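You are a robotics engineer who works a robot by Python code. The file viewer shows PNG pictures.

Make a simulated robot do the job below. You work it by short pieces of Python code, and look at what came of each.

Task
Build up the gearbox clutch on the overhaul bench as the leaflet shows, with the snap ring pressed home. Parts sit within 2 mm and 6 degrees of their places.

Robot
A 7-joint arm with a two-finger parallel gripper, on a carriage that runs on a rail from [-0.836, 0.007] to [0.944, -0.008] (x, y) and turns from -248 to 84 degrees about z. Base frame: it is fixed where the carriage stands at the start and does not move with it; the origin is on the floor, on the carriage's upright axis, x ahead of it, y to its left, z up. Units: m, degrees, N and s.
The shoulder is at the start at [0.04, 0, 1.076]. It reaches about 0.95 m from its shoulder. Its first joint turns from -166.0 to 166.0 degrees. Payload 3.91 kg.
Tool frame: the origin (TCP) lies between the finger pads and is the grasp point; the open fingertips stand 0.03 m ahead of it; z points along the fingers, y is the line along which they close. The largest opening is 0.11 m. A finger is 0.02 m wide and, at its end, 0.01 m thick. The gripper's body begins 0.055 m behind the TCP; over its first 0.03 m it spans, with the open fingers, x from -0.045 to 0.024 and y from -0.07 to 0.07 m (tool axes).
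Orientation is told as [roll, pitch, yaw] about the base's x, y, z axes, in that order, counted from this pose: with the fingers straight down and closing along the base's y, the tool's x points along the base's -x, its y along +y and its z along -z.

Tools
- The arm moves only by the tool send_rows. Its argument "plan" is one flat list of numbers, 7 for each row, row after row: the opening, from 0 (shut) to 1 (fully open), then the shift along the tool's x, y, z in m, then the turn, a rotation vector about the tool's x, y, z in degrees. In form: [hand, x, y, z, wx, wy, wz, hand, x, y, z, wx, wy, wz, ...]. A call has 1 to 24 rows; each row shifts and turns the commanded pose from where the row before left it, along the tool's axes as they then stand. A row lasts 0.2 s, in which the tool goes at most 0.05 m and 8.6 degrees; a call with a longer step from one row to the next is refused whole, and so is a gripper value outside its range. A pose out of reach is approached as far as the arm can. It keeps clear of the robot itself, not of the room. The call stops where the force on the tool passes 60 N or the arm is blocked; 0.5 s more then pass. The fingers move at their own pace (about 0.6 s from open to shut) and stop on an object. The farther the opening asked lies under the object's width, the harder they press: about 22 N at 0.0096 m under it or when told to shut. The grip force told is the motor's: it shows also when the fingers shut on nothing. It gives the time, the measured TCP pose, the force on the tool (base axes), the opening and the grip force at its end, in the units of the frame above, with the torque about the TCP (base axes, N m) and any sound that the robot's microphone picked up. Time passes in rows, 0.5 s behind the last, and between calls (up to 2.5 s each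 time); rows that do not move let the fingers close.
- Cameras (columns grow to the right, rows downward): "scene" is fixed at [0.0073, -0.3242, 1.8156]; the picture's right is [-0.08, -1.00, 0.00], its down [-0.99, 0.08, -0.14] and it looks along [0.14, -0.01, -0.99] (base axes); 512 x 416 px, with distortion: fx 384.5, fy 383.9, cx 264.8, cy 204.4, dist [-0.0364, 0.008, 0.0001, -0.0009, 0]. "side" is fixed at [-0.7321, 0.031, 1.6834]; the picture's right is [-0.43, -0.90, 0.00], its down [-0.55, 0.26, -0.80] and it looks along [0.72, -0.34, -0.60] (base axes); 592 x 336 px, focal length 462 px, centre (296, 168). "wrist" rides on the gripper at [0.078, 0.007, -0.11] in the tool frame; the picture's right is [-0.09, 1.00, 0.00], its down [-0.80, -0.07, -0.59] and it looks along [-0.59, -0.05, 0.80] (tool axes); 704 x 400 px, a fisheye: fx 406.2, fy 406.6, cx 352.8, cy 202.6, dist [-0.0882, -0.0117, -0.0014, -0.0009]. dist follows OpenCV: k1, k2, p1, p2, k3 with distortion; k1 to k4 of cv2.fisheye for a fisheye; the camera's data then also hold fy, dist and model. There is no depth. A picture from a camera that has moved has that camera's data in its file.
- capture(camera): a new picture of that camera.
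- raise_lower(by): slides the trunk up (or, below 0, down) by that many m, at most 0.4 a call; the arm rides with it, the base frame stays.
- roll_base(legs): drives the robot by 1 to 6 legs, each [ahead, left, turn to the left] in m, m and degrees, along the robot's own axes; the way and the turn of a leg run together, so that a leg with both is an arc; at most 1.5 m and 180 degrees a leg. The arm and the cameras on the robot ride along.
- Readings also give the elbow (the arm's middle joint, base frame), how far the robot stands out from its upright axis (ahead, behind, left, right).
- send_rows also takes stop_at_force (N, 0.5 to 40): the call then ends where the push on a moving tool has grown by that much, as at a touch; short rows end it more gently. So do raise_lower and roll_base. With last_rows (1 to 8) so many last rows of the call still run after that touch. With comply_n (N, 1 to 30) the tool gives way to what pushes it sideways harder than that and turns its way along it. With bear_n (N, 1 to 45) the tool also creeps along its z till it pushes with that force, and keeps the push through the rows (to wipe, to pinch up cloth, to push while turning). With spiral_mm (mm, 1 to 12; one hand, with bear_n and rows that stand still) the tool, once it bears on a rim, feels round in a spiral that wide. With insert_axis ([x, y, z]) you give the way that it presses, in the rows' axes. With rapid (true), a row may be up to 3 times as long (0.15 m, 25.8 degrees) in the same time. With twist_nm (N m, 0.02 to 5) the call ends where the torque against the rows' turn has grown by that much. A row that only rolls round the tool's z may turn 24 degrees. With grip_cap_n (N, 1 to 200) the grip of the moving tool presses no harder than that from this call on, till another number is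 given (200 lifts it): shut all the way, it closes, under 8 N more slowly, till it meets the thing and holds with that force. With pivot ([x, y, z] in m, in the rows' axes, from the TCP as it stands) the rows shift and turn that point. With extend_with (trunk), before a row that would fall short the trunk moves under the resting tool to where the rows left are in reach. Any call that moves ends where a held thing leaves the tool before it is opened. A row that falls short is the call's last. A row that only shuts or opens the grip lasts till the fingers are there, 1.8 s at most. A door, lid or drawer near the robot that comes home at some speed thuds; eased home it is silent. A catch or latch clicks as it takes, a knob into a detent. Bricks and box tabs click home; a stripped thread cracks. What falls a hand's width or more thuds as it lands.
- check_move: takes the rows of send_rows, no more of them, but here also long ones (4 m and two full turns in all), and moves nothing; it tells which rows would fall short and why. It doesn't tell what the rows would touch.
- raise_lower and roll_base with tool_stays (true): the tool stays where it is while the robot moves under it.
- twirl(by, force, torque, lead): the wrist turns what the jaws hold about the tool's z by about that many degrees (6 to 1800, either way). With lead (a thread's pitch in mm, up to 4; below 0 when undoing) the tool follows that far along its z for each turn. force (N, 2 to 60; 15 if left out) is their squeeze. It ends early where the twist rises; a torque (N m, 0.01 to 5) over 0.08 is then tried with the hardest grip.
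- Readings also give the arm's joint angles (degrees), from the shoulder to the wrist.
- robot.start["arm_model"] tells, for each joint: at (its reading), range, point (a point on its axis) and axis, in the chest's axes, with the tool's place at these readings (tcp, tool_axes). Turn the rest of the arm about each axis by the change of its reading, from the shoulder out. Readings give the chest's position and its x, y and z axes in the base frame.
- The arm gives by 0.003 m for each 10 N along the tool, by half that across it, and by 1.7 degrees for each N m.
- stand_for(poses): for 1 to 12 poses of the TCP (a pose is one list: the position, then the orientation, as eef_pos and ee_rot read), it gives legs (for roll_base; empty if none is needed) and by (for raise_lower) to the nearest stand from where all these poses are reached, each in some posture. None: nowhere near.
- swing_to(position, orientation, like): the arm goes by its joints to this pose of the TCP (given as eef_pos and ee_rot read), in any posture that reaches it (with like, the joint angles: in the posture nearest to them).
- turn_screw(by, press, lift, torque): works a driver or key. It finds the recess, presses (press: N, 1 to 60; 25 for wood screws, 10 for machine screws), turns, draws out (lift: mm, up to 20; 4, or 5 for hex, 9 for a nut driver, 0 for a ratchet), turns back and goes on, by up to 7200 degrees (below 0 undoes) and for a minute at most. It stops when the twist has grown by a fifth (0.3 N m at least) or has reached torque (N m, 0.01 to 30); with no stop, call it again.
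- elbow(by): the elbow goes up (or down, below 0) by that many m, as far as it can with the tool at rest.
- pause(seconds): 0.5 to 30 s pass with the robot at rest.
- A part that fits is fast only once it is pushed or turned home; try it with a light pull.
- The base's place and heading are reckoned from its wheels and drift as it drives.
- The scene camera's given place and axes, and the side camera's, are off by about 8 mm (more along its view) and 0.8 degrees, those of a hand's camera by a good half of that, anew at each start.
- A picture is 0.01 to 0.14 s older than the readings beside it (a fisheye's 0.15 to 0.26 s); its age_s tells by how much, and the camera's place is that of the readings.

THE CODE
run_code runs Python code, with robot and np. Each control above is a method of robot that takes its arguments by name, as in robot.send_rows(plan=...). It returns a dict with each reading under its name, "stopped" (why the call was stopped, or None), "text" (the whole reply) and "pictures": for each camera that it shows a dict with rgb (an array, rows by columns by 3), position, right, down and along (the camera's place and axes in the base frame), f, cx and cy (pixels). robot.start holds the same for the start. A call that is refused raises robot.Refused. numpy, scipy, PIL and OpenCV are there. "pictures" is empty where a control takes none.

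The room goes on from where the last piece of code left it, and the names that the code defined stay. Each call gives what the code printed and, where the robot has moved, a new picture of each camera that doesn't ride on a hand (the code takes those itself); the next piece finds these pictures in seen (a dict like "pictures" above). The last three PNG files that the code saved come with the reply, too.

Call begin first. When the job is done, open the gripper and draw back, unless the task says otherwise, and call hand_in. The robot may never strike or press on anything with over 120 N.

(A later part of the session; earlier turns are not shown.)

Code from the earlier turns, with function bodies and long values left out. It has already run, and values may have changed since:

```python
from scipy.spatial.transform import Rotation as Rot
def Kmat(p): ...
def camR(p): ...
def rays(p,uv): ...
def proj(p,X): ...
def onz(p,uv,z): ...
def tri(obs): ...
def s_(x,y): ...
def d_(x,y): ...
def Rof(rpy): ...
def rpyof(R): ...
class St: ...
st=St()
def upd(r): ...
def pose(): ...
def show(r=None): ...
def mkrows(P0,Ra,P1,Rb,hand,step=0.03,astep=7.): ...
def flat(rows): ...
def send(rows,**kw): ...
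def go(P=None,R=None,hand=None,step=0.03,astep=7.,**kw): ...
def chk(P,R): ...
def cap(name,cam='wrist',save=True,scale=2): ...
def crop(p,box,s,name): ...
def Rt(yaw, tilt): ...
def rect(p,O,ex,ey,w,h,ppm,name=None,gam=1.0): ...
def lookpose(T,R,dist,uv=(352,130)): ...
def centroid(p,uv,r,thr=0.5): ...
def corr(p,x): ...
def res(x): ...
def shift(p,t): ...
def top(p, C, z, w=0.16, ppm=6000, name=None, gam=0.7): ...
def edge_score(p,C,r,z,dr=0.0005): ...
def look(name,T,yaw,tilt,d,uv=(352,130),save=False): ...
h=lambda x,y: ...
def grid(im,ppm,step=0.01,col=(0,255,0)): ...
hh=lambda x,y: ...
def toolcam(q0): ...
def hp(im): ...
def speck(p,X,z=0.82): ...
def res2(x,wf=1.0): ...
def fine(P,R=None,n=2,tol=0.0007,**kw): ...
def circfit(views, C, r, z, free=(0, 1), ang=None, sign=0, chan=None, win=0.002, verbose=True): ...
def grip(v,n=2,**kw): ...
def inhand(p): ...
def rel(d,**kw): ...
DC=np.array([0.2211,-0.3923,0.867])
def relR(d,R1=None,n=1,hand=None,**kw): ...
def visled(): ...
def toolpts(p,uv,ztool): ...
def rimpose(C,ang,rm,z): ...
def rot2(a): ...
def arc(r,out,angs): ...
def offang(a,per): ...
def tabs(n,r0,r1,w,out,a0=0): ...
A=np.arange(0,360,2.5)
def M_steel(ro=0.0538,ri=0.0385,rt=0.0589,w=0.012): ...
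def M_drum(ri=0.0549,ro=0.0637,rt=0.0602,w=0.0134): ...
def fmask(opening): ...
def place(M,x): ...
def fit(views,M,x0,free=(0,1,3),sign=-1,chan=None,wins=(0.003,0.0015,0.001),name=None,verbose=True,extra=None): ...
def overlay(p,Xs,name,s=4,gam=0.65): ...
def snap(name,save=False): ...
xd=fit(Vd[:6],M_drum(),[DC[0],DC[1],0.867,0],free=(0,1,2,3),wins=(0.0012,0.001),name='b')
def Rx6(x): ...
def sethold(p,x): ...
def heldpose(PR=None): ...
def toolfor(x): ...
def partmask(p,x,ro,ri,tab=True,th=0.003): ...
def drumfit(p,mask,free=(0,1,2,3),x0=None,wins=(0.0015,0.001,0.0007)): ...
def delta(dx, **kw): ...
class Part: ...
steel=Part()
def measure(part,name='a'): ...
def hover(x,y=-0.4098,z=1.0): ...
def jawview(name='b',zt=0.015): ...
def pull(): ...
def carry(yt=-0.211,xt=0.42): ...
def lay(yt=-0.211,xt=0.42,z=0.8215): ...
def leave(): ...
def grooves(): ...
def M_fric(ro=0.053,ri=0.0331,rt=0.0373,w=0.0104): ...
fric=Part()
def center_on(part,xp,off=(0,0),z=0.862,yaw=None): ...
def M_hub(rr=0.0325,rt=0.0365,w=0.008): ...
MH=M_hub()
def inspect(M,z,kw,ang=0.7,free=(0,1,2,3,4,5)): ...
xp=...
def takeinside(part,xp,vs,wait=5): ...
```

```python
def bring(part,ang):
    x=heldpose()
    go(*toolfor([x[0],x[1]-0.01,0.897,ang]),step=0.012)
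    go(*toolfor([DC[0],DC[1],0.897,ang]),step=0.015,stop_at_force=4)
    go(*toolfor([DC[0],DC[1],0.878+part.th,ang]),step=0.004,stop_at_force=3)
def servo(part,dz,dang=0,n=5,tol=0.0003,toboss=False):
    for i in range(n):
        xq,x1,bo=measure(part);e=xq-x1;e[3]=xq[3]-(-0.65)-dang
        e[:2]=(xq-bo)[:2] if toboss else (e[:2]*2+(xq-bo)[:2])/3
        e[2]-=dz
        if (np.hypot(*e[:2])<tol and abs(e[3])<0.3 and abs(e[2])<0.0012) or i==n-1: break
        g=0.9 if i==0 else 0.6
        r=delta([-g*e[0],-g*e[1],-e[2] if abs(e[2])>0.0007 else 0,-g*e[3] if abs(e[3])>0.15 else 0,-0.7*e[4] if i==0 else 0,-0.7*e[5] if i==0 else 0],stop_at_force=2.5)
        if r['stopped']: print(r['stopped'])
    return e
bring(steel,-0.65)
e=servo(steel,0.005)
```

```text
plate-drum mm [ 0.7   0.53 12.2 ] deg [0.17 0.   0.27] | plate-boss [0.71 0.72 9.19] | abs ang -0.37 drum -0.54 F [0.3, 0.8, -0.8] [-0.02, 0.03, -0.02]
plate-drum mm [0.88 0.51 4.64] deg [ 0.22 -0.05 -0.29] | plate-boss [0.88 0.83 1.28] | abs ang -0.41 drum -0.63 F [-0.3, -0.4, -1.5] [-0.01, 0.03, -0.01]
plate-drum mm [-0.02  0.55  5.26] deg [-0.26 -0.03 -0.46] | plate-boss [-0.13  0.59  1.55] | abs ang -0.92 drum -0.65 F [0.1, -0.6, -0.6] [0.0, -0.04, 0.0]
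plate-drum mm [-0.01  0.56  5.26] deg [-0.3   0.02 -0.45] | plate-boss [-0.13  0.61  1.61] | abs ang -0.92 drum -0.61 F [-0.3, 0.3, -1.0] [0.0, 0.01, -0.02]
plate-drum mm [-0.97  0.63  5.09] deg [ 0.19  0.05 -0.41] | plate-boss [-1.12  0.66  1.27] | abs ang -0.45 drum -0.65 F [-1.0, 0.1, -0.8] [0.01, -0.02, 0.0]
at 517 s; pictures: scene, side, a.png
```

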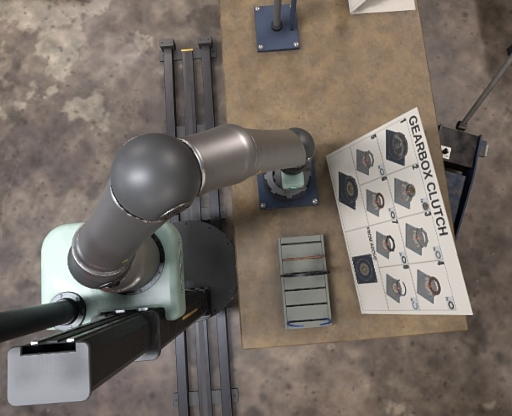

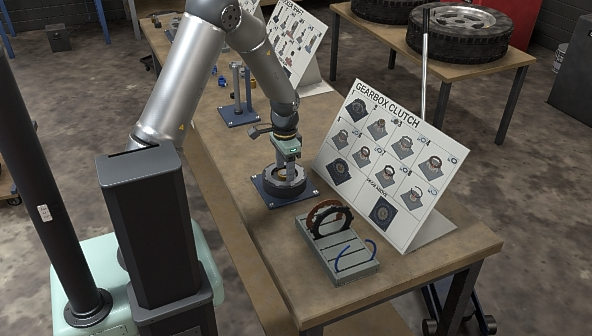

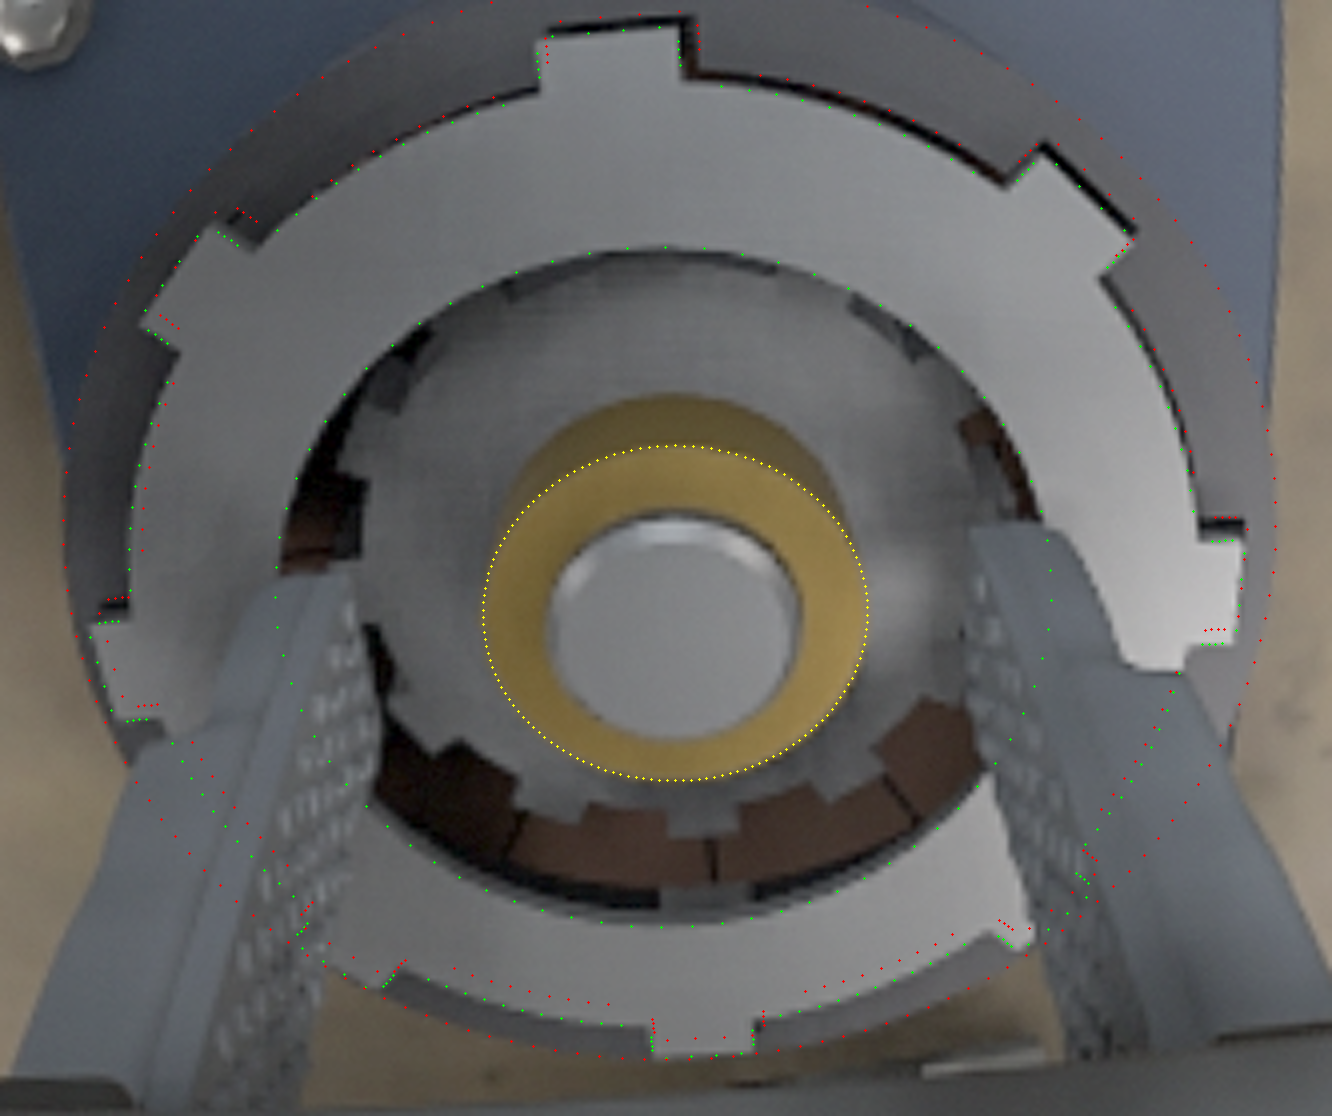

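```python
def stroke(dx,up=0.005,**kw):
    P,R=pose();c=P+R@st.hp;D=Rot.from_rotvec([dx[4],dx[5],dx[3]],degrees=True).as_matrix()
    P1=c+np.array(dx[:3])+D@(P-c);U=np.array([0,0,up])
    rows=mkrows(P,R,P1+U,D@R,st.hand,step=0.004,astep=1.5)+mkrows(P1+U,D@R,P1,D@R,st.hand,step=0.0015)
    return send(rows,**kw)
def servo(part,dz,dang=0,n=6,tol=0.00035,toboss=False,atol=0.3):
    for i in range(n):
        xq,x1,bo=measure(part);e=xq-x1;e[3]=xq[3]-(-0.65)-dang
        e[:2]=(xq-bo)[:2] if toboss else (e[:2]*2+(xq-bo)[:2])/3
        e[2]-=dz
        if (np.hypot(*e[:2])<tol and abs(e[3])<atol and abs(e[2])<0.0012) or i==n-1: break
        g=0.7
        r=stroke([-g*e[0],-g*e[1],-0.8*e[2] if abs(e[2])>0.0007 else 0,-g*e[3] if abs(e[3])>0.15 else 0,-0.7*e[4] if abs(e[4])>0.6 else 0,-0.7*e[5] if abs(e[5])>0.6 else 0],stop_at_force=2.5)
        if r['stopped']: print(r['stopped'])
    return e
e=servo(steel,0.0045)
```

```text
plate-drum mm [-0.93  0.7   5.15] deg [ 0.23  0.05 -0.38] | plate-boss [-1.13  0.72  1.4 ] | abs ang -0.49 drum -0.73 F [0.1, 0.3, -0.7] [-0.01, 0.02, 0.01]
plate-drum mm [ 1.29 -0.63  5.36] deg [ 0.21  0.02 -0.5 ] | plate-boss [ 1.13 -0.6   1.53] | abs ang -0.53 drum -0.74 F [0.2, -1.1, -1.0] [-0.02, -0.01, -0.02]
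plate-drum mm [-0.03 -1.71  5.52] deg [ 0.24  0.01 -0.48] | plate-boss [-0.23 -1.64  1.85] | abs ang -0.51 drum -0.76 F [-0.1, -0.2, -1.4] [-0.02, -0.05, -0.02]
plate-drum mm [0.19 0.02 4.89] deg [ 0.12 -0.01 -0.41] | plate-boss [0.05 0.14 1.39] | abs ang -0.59 drum -0.71 F [0.3, 0.4, -1.4] [0.0, -0.02, 0.02]
at 534 s; pictures: scene, side, a.png
```

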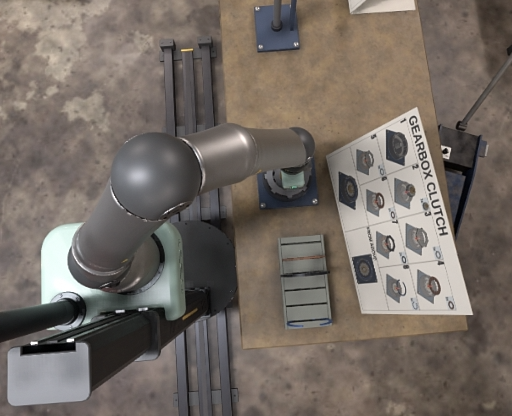

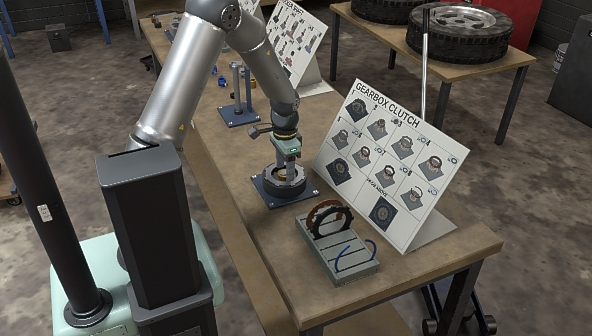

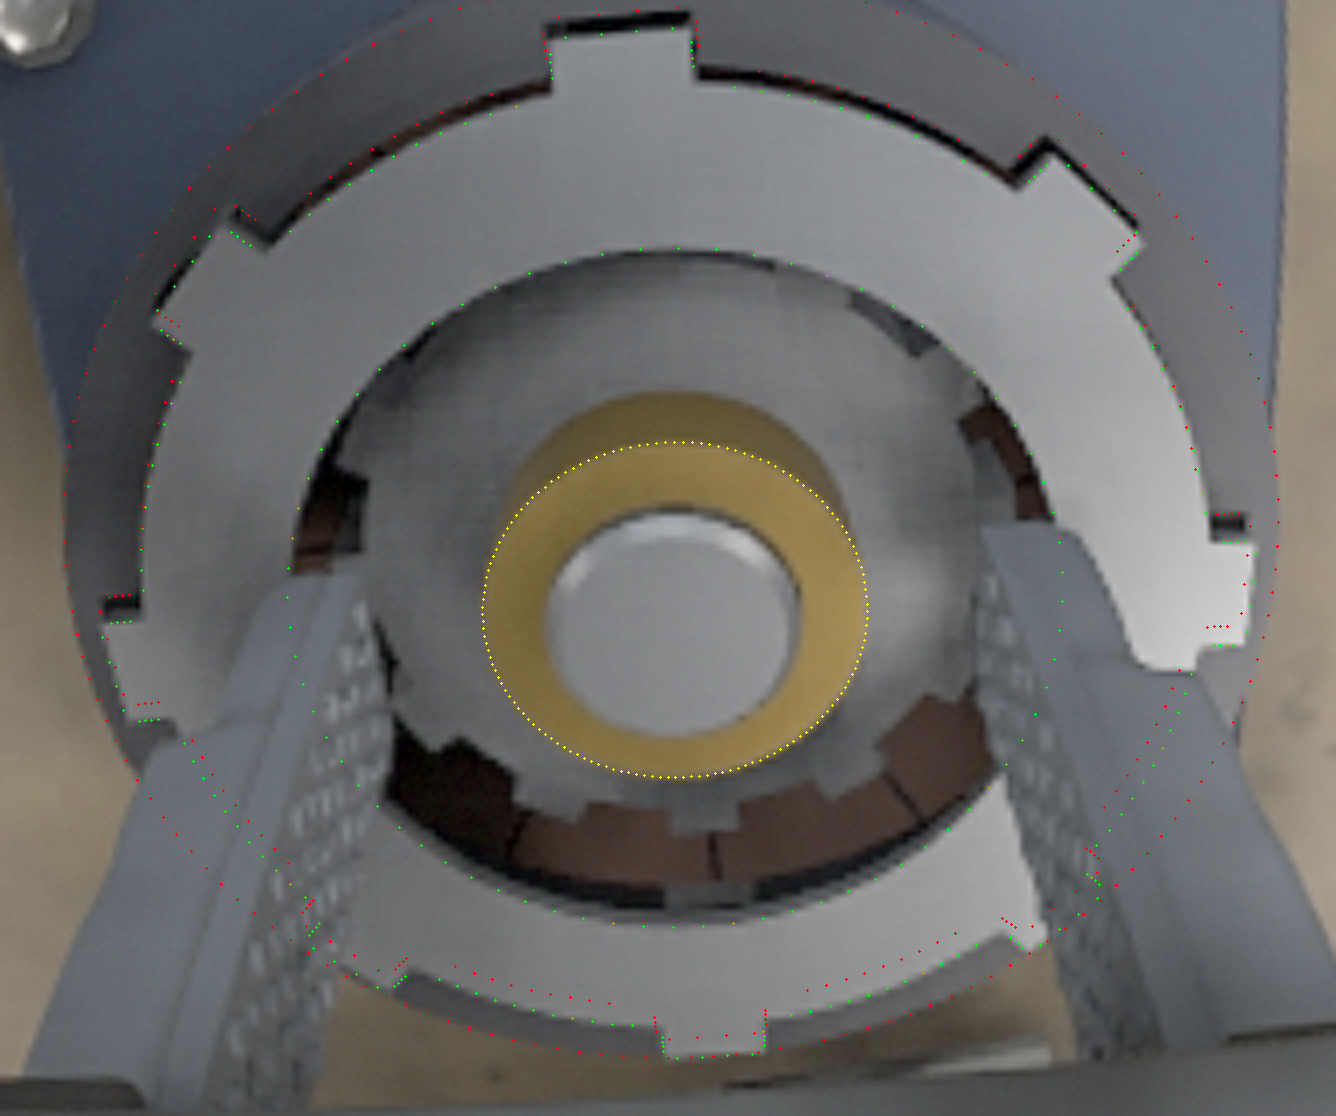

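```python
r=relR([0,0,-0.014],n=14,stop_at_force=2.5);show()
xq,x1,bo=measure(steel)
```

```text
{'stopped': "stopped in row 14: the force on the tool changed by as much as was asked; the commanded pose now lies on the row's line, as far along as the tool got", 'eef_pos': [0.2203, -0.3934, 0.8878], 'ee_rot': [0.1, -0.1, -90.6], 'force': [-0.5, 0.6, 6.5], 'moment': [0.0, 0.21, -0.04], 'opening': 0.0598, 'gripper_force': 0.0, 'joint angles': [70.8, 30.1, 6.4, 120.5, -6.3, 29.7, 30.8]} {}
plate-drum mm [-0.27  0.8  -7.02] deg [ 0.08 -0.17 -0.4 ] | plate-boss [ -0.44   0.95 -10.78] | abs ang -0.59 drum -0.67 F [-0.6, 0.1, 0.7] [-0.05, 0.04, -0.03]
at 541 s; pictures: scene, side, a.png
```

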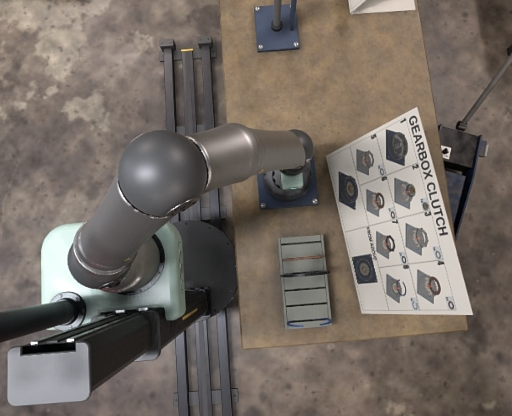

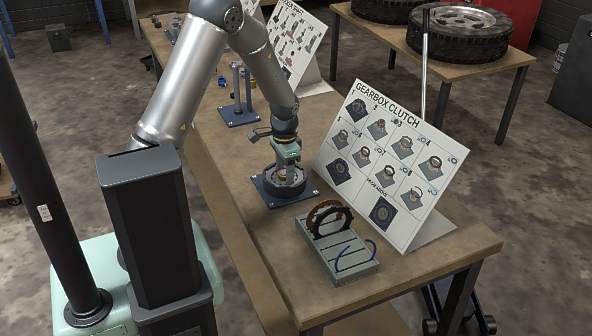

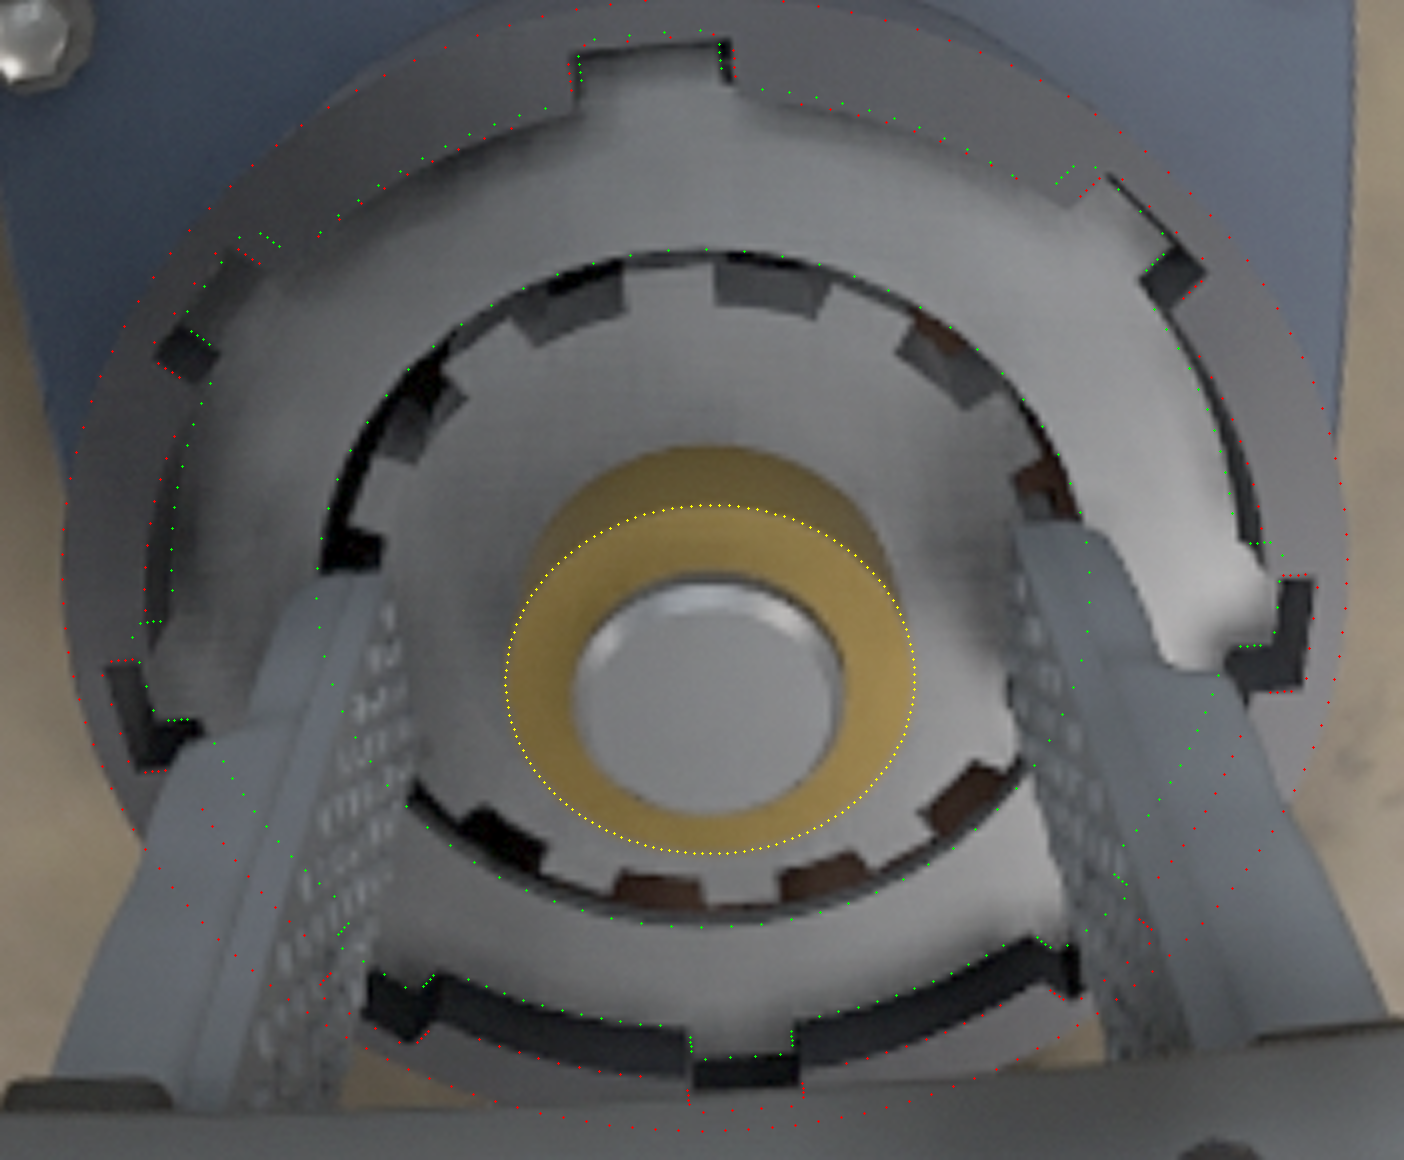

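```python
grip(0.56,2);grip(0.45,3);show()
p=snap('r');crop(p,(190,0,530,280),4,'b')
relR([0,0,0.03],n=6,stop_at_force=4)
xs,vs=inspect(arc(0.0385,-1,A),0.850,{},ang=-0.6,free=(0,1,2,4,5))
import shutil;shutil.copy('a.png','c.png')
hover(0.0080,z=0.985)
```

```text
{'stopped': None, 'eef_pos': [0.2212, -0.3924, 0.8882], 'ee_rot': [0.0, -0.1, -90.7], 'force': [0.1, 0.8, -0.4], 'moment': [0.03, 0.01, 0.02], 'opening': 0.0489, 'gripper_force': 0.0, 'joint angles': [70.6, 30.1, 6.3, 120.5, -6.4, 29.7, 31.0]} {}
a1 [ 0.2243 -0.3925  0.9771]
a2 [ 0.2453 -0.3568  0.9684]
a3 [ 0.1848 -0.3826  0.9705]
fit [ 0.2212 -0.3923  0.8493 -0.6    -2.3886  0.1068] mad px 0.37 290
rel drum mm [  0.08   0.13 -17.07] [ 0.08 -2.39  0.11]
{'stopped': None, 'eef_pos': [0.0085, -0.4126, 0.9849], 'ee_rot': [0.0, 0.0, -90.8], 'force': [0.4, 0.6, 0.5], 'moment': [-0.01, -0.03, 0.01], 'opening': 0.0177, 'gripper_force': 0.0, 'joint angles': [101.8, 16.8, 8.3, 121.3, -3.6, 42.1, -0.3]} {}
[ 0.0087 -0.4129  0.984 ]
at 563 s; pictures: scene, side, b.png, c.png, a.png
```

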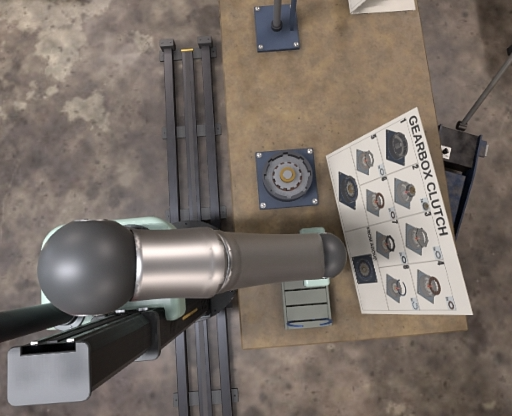

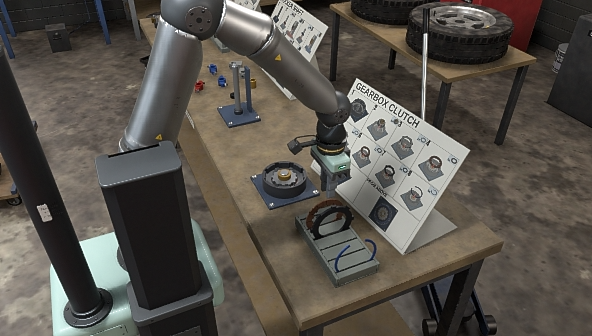

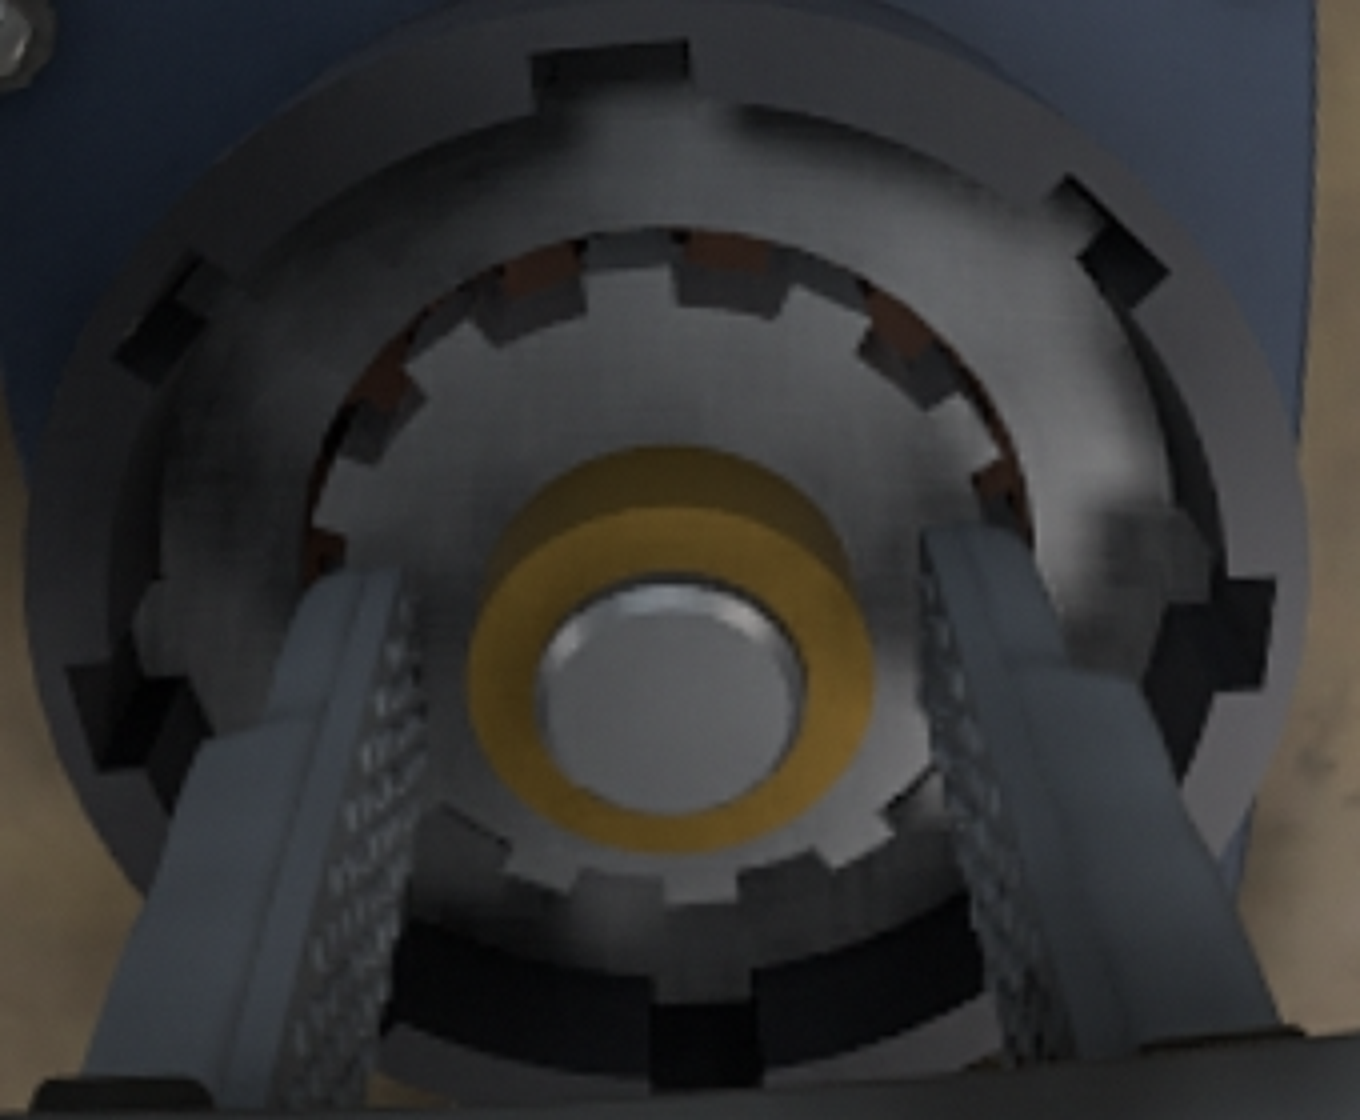

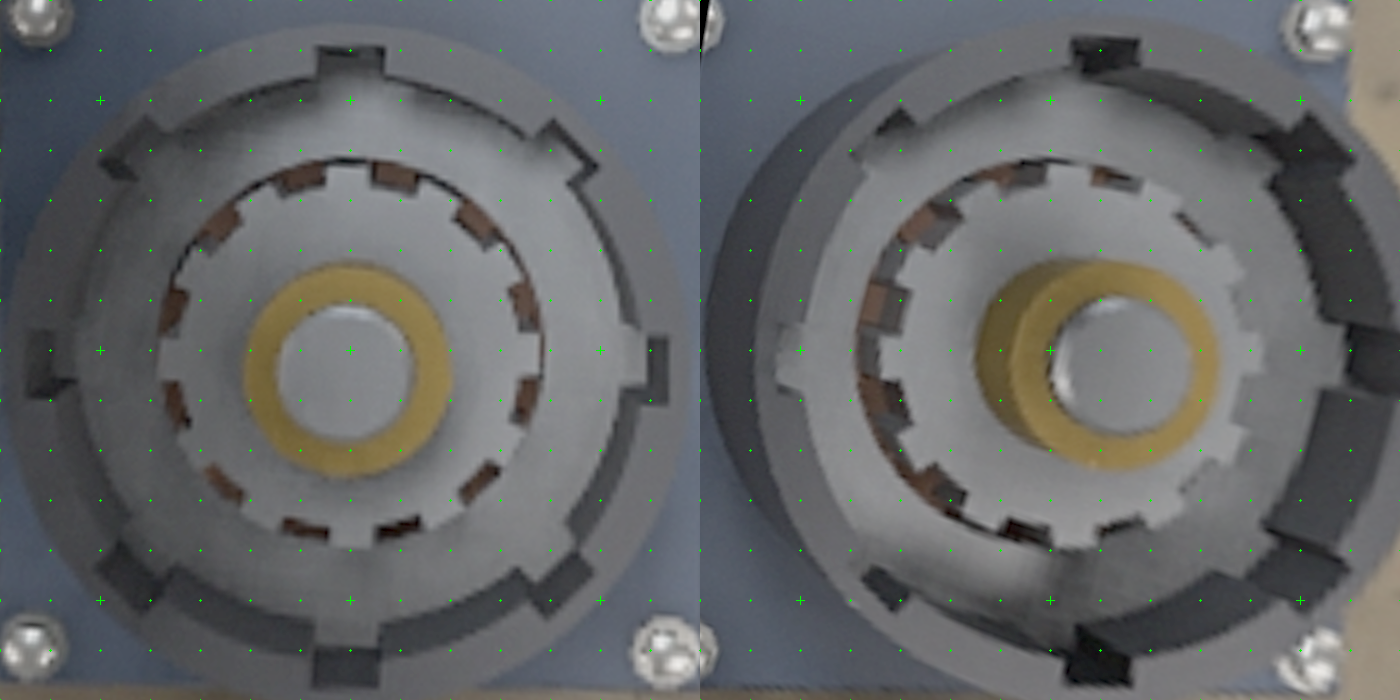

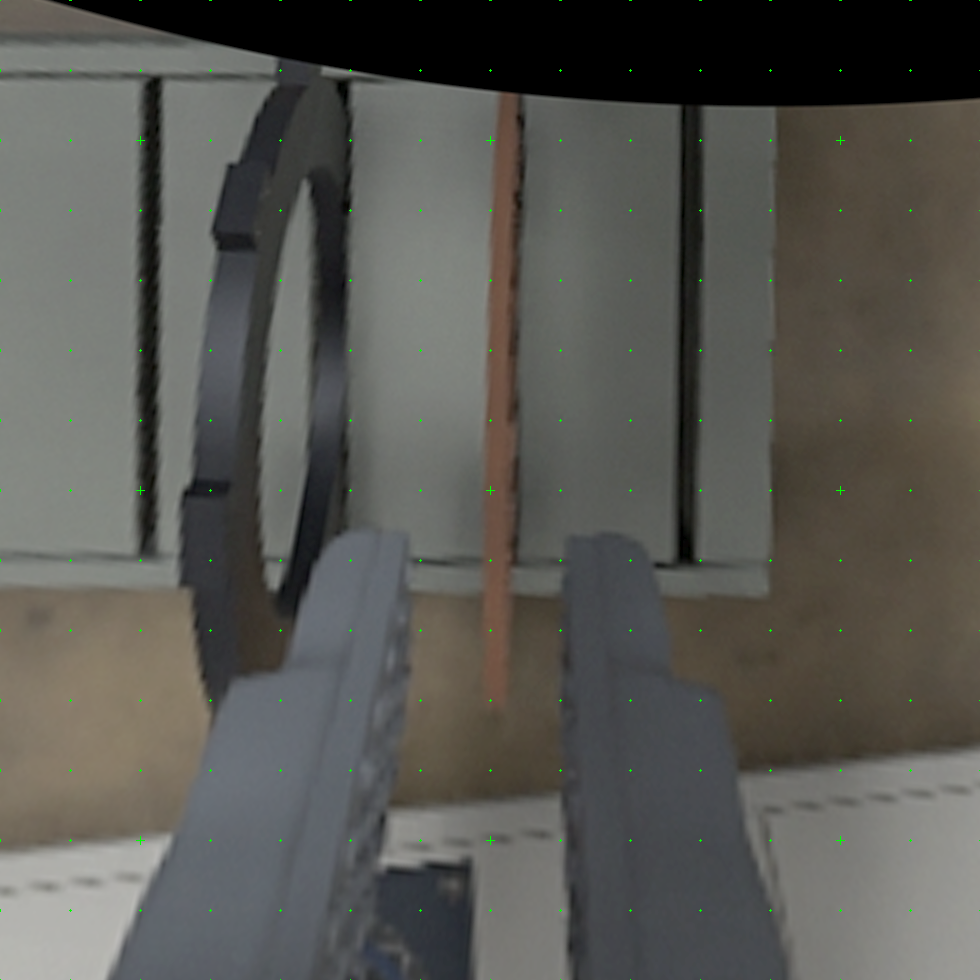

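```python
r=relR([0.0002,0.002,-0.039],n=8,stop_at_force=3)
jawview()
```

```text
{'stopped': None, 'eef_pos': [0.007, -0.4084, 0.9446], 'ee_rot': [0.0, 0.0, -90.8], 'force': [0.1, 0.0, 0.7], 'moment': [0.01, -0.02, 0.03], 'opening': 0.0177, 'gripper_force': 0.0, 'joint angles': [100.9, 20.7, 7.3, 123.5, -4.4, 36.0, 0.2]} {}
at 566 s; pictures: scene, side, b.png
```

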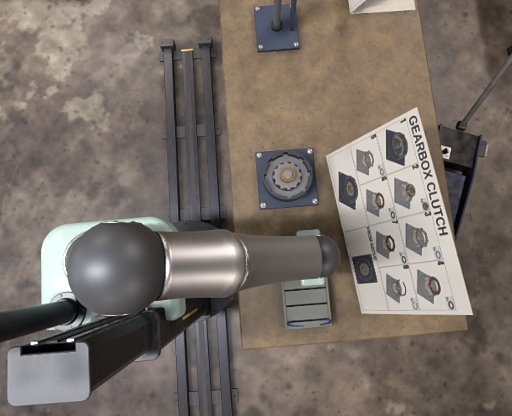

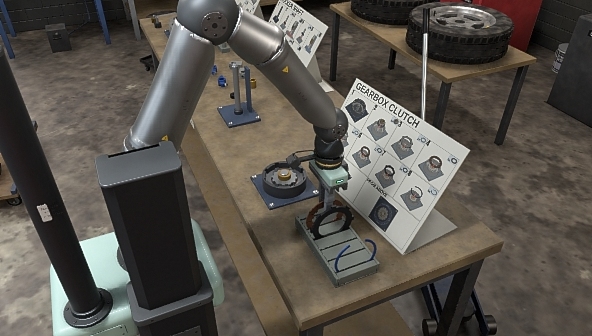

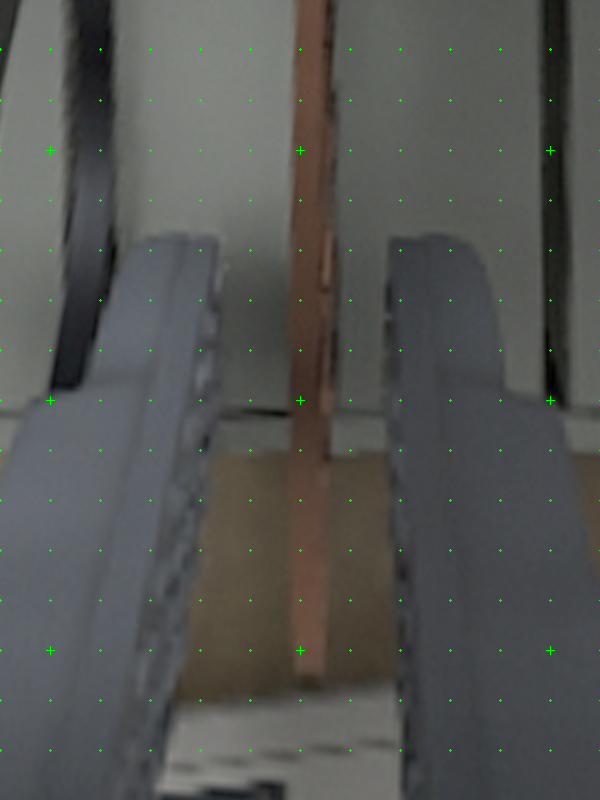

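```python
relR([0.0006,-0.001,0])
if pull() and carry() and lay():
    leave()
    PC=np.array([0.42,-0.278,0.8235])
    go(hand=0.33)
    a=look('p1',PC,-90,-10,0.24,uv=(352,105));show()
    c=fit([a],arc(0.053,1,A),PC,free=(0,1),wins=(0.006,0.003,0.001),**fric.kw)
    xp=fit([a],fric.M,[c[0],c[1],0.8235,-0.5],name='a',wins=(0.002,0.001,0.001),**fric.kw)
```

```text
{'stopped': None, 'eef_pos': [0.0086, -0.4094, 0.9451], 'ee_rot': [0.0, 0.4, -90.8], 'force': [0.2, -0.4, -0.3], 'moment': [0.01, 0.0, -0.04], 'opening': 0.0027, 'gripper_force': 22.5, 'joint angles': [100.7, 21.0, 7.2, 123.0, -4.4, 36.7, 0.4]} {}
{'stopped': None, 'eef_pos': [0.0081, -0.4119, 0.9866], 'ee_rot': [0.0, 0.3, -90.8], 'force': [1.1, -0.2, -0.9], 'moment': [-0.03, -0.04, 0.02], 'opening': 0.0027, 'gripper_force': 22.5, 'joint angles': [100.8, 16.5, 7.2, 121.1, -3.1, 42.9, -0.9]} {}
{'stopped': None, 'eef_pos': [0.0073, -0.4108, 1.1119], 'ee_rot': [0.0, 0.4, -90.8], 'force': [-0.1, -0.1, -0.1], 'moment': [-0.02, -0.01, -0.03], 'opening': 0.0027, 'gripper_force': 22.0, 'joint angles': [99.9, 6.0, 5.7, 111.7, -0.7, 62.7, -3.1]} {}
{'stopped': None, 'eef_pos': [0.4199, -0.2095, 0.8494], 'ee_rot': [-88.6, -0.3, 0.2], 'force': [0.2, -0.6, -0.7], 'moment': [0.02, -0.02, 0.04], 'opening': 0.0027, 'gripper_force': 21.6, 'joint angles': [9.8, 63.5, 9.4, 119.3, -95.4, 97.3, 91.9]} {}
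{'stopped': None, 'eef_pos': [0.4195, -0.2103, 0.8292], 'ee_rot': [-89.5, 0.0, -0.4], 'force': [-1.3, 0.3, -0.9], 'moment': [0.06, 0.01, 0.01], 'opening': 0.0027, 'gripper_force': 21.7, 'joint angles': [9.3, 67.1, 8.5, 116.7, -95.2, 97.7, 92.9]} {}
STOP stopped in row 8: the force on the tool changed by as much as was asked; the commanded pose now lies on the row's line, as far along as the tool got
{'stopped': "stopped in row 8: the force on the tool changed by as much as was asked; the commanded pose now lies on the row's line, as far along as the tool got", 'eef_pos': [0.4216, -0.2126, 0.8214], 'ee_rot': [-89.7, -0.1, -0.4], 'force': [0.1, -0.3, 0.3], 'moment': [-0.08, 0.03, -0.02], 'opening': 0.0027, 'gripper_force': 21.8, 'joint angles': [9.1, 68.3, 8.1, 115.6, -95.3, 97.5, 93.1]} {}
{'stopped': None, 'eef_pos': [0.4208, -0.2889, 0.9811], 'ee_rot': [0.0, -0.2, 0.1], 'force': [-0.1, 0.4, -0.8], 'moment': [0.02, 0.01, 0.03], 'opening': 0.0185, 'gripper_force': 0.0, 'joint angles': [63.4, 27.8, 32.7, 109.3, -19.8, 48.4, -20.4]} {}
p1 [ 0.4221 -0.283   0.9369]
{'stopped': None, 'eef_pos': [0.4212, -0.2861, 0.9356], 'ee_rot': [-0.2, 10.1, -90.0], 'force': [0.4, 0.1, -0.2], 'moment': [-0.01, 0.0, 0.03], 'opening': 0.0367, 'gripper_force': 0.1, 'joint angles': [50.7, 32.1, 13.5, 106.6, 0.8, 48.6, 50.6]} {}
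fit [ 0.4205 -0.2803  0.8235  0.      0.      0.    ] mad px 0.31 110
fit [ 0.4205 -0.2802  0.8235 -0.1889  0.      0.    ] mad px 0.34 236
at 603 s; pictures: scene, side, a.png
```

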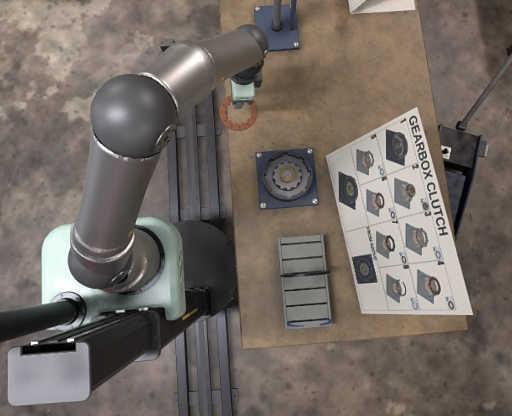

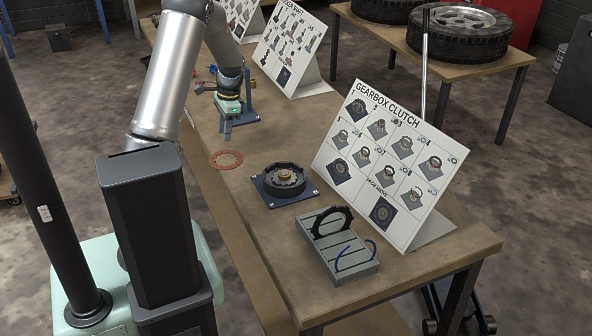

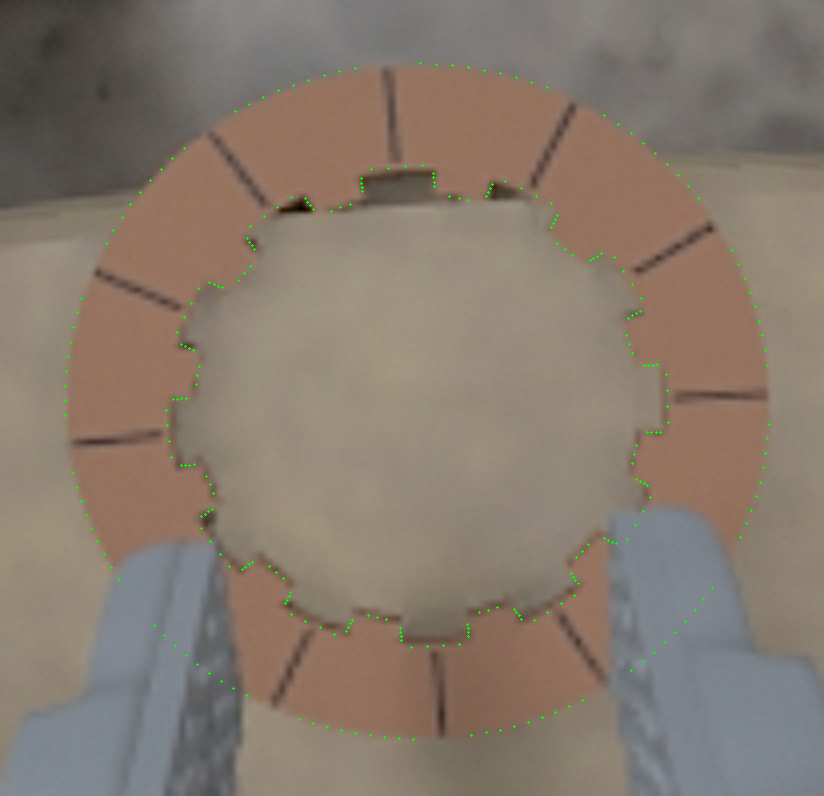

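```python
xh=fit(vs,MH,[xd[0],xd[1],0.858,0.7],free=(0,1,2,3),wins=(0.0015,0.001));print((xh-xd))
xq=takeinside(fric,xp,(0.37,0.41,0.45,0.5,0.6),wait=2)
if xq is not None and xq[2]>0.827 and abs(st.hp[2]-0.0275)<0.001:
    bring(fric,0.7)
    e=servo(fric,0.0055,dang=1.35,tol=0.0007,atol=0.6,toboss=True)
```

```text
fit [ 0.2213 -0.3923  0.8568  0.748   0.      0.    ] mad px 0.51 565
[ 0.0002  0.0001 -0.0095  1.4299  0.      0.    ]
fit [ 0.4205 -0.2791  0.8235 -0.2435  0.      0.    ] mad px 0.63 203
err [-0.0011  0.0019] [  0.2724  -0.4476 -90.376 ] [ 0.4214 -0.2808  0.8618]
fit [ 0.419  -0.2783  0.8235 -0.3247  0.      0.    ] mad px 0.48 197
err [-0.0002 -0.0009] [ -0.1404   0.1273 -89.8058] [ 0.4193 -0.2774  0.8622]
fit [ 0.4205 -0.2791  0.8235 -0.1877  0.      0.    ] mad px 0.58 203
err [-0.0001  0.0002] [ -0.1328   0.1602 -89.8437] [ 0.4207 -0.2794  0.8621]
{'stopped': "stopped in row 14: the force on the tool changed by as much as was asked; the commanded pose now lies on the row's line, as far along as the tool got", 'eef_pos': [0.4193, -0.2811, 0.8497], 'ee_rot': [0.0, 0.2, -89.7], 'force': [0.4, 1.0, 0.7], 'moment': [0.05, -0.03, 0.02], 'opening': 0.0368, 'gripper_force': 0.1, 'joint angles': [42.0, 38.3, 7.0, 112.8, -8.7, 29.6, 60.7]} {}
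0.0407 0.0409 [-0.1, 0.4, -0.2]
0.0451 0.0438 [0.3, -0.2, 0.1]
0.0495 0.0451 [-0.1, 0.0, 0.4]
0.055 0.0462 [-0.4, -0.4, 1.1]
0.066 0.0463 [-1.0, 0.5, 0.2]
632.8 [ 0.0013 -0.0001  0.0273] [ 0.4201 -0.2787  0.8295 -0.042   0.0721 -0.428 ] 0.0463 [0.0, -0.7, -0.6]
637.2 [ 0.0013 -0.0001  0.0273] [ 0.4201 -0.2787  0.8294 -0.2735  0.0496 -0.2695] 0.0463 [0.8, -1.1, -0.5]
plate-drum mm [-0.79  2.44 14.45] deg [ 1.38 -0.2   0.12] | plate-boss [-0.96  2.5  10.63] | abs ang 0.91 drum -0.47 F [-0.1, 0.1, -1.3] [-0.01, 0.01, -0.02]
plate-drum mm [0.52 1.09 7.83] deg [ 1.57  0.03 -0.22] | plate-boss [0.34 1.14 3.96] | abs ang 0.86 drum -0.71 F [-0.8, -0.3, -1.0] [-0.01, 0.0, -0.03]
plate-drum mm [ 0.55 -0.06  6.36] deg [ 1.31  0.02 -0.16] | plate-boss [ 0.44 -0.03  2.48] | abs ang 0.82 drum -0.49 F [0.1, 0.2, -0.6] [-0.02, -0.02, -0.01]
at 662 s; pictures: scene, side, a.png
```

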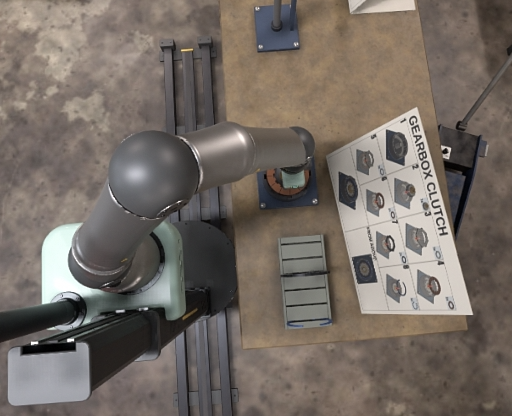

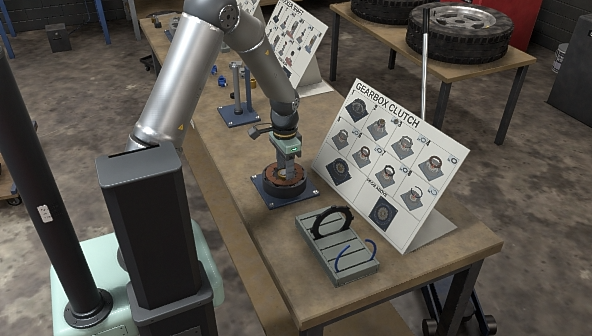

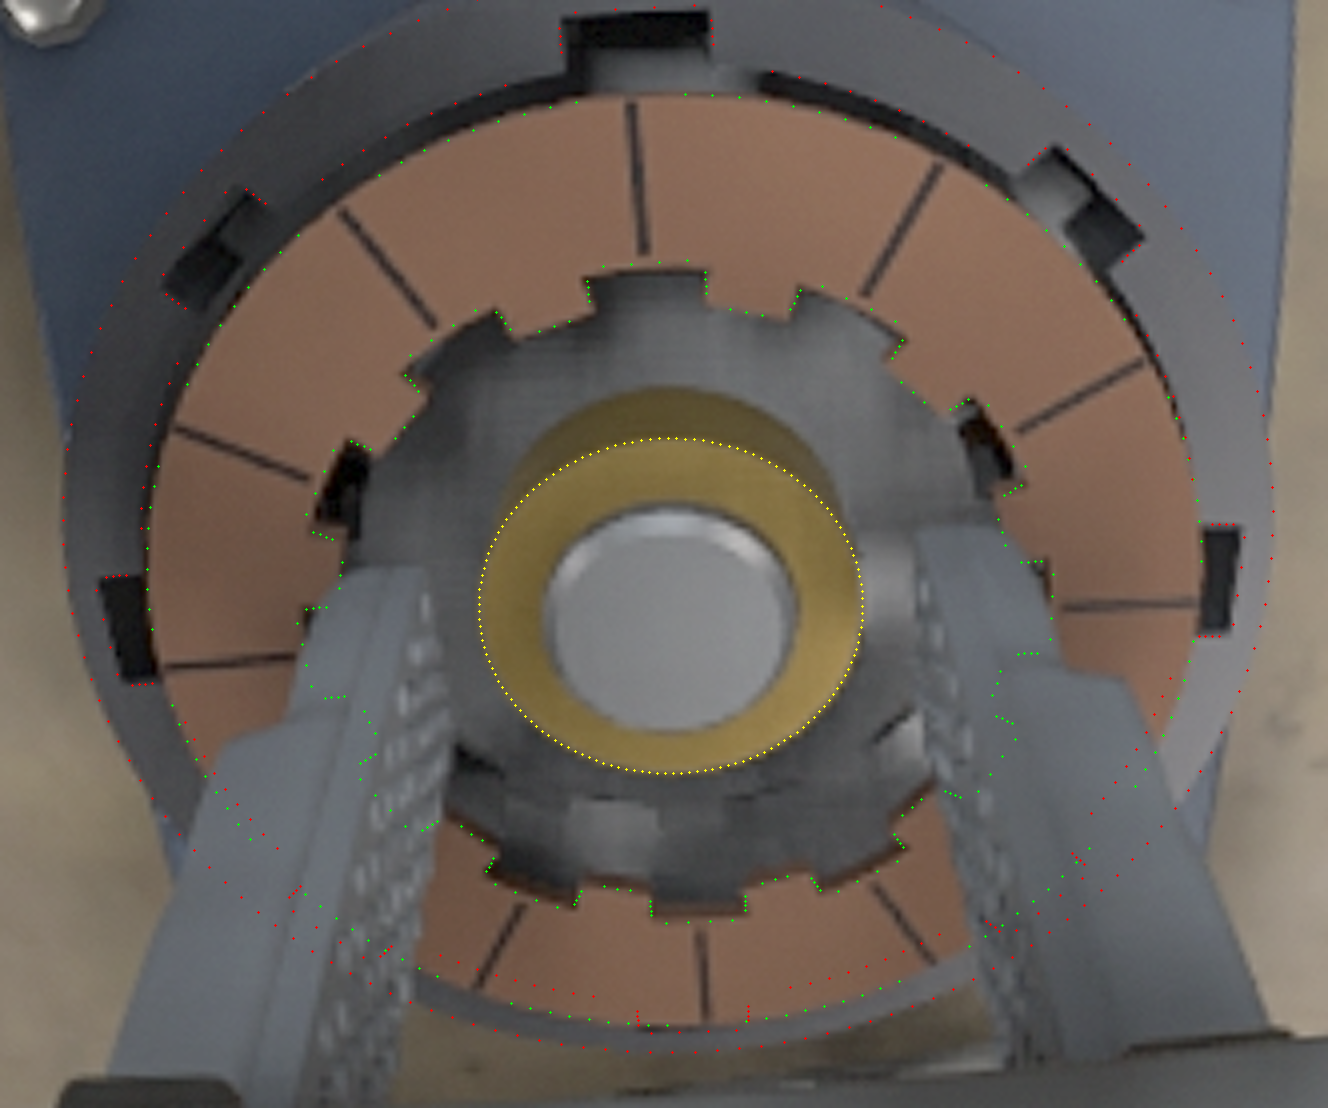

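```python
r=relR([-0.0002,0,-0.0105],n=10,stop_at_force=2.5);show()
e=servo(fric,-0.0045,dang=1.35,tol=0.0004,atol=0.6,toboss=True,n=4)
r=relR([0,0,-0.005],n=7,stop_at_force=2.5);show()
xq,x1,bo=measure(fric)
```

```text
{'stopped': None, 'eef_pos': [0.2206, -0.3943, 0.8907], 'ee_rot': [0.0, 0.0, -88.6], 'force': [1.2, -0.4, -0.7], 'moment': [-0.03, 0.03, 0.01], 'opening': 0.0463, 'gripper_force': 0.1, 'joint angles': [70.0, 29.4, 5.5, 120.3, -5.3, 30.5, 28.1]} {}
plate-drum mm [-0.06  0.18 -2.04] deg [ 1.46  0.13 -0.19] | plate-boss [-0.29  0.16 -6.02] | abs ang 0.85 drum -0.60 F [0.3, -0.4, -0.6] [-0.02, -0.02, -0.01]
stopped in row 5: the force on the tool changed by as much as was asked; the commanded pose now lies on the row's line, as far along as the tool got
plate-drum mm [ 0.85 -0.18 -6.02] deg [ 1.41 -0.15 -0.14] | plate-boss [  0.69  -0.34 -10.05] | abs ang 0.91 drum -0.49 F [0.1, -0.6, -0.2] [0.02, 0.02, -0.01]
plate-drum mm [ 0.12 -0.77 -3.86] deg [1.02 0.06 0.02] | plate-boss [-0.03 -0.67 -7.69] | abs ang 0.42 drum -0.60 F [-0.1, 0.3, -0.2] [-0.01, -0.01, -0.01]
plate-drum mm [ 0.26 -0.04 -3.94] deg [ 1.48 -0.18 -0.47] | plate-boss [ 0.1  -0.09 -8.03] | abs ang 0.79 drum -0.68 F [-0.3, 0.0, -0.6] [-0.01, 0.0, -0.01]
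{'stopped': "stopped in row 6: the force on the tool changed by as much as was asked; the commanded pose now lies on the row's line, as far along as the tool got", 'eef_pos': [0.2193, -0.3933, 0.8887], 'ee_rot': [0.0, 0.1, -88.8], 'force': [-0.2, -0.5, 0.3], 'moment': [0.0, 0.01, -0.01], 'opening': 0.0463, 'gripper_force': 0.0, 'joint angles': [69.8, 29.9, 5.1, 120.4, -5.1, 30.0, 27.8]} {}
plate-drum mm [-0.84 -0.03 -6.17] deg [ 1.43 -0.16 -0.1 ] | plate-boss [ -1.03  -0.12 -10.21] | abs ang 0.75 drum -0.67 F [0.4, 0.1, -0.1] [-0.01, 0.0, 0.0]
at 687 s; pictures: scene, side, a.png
```

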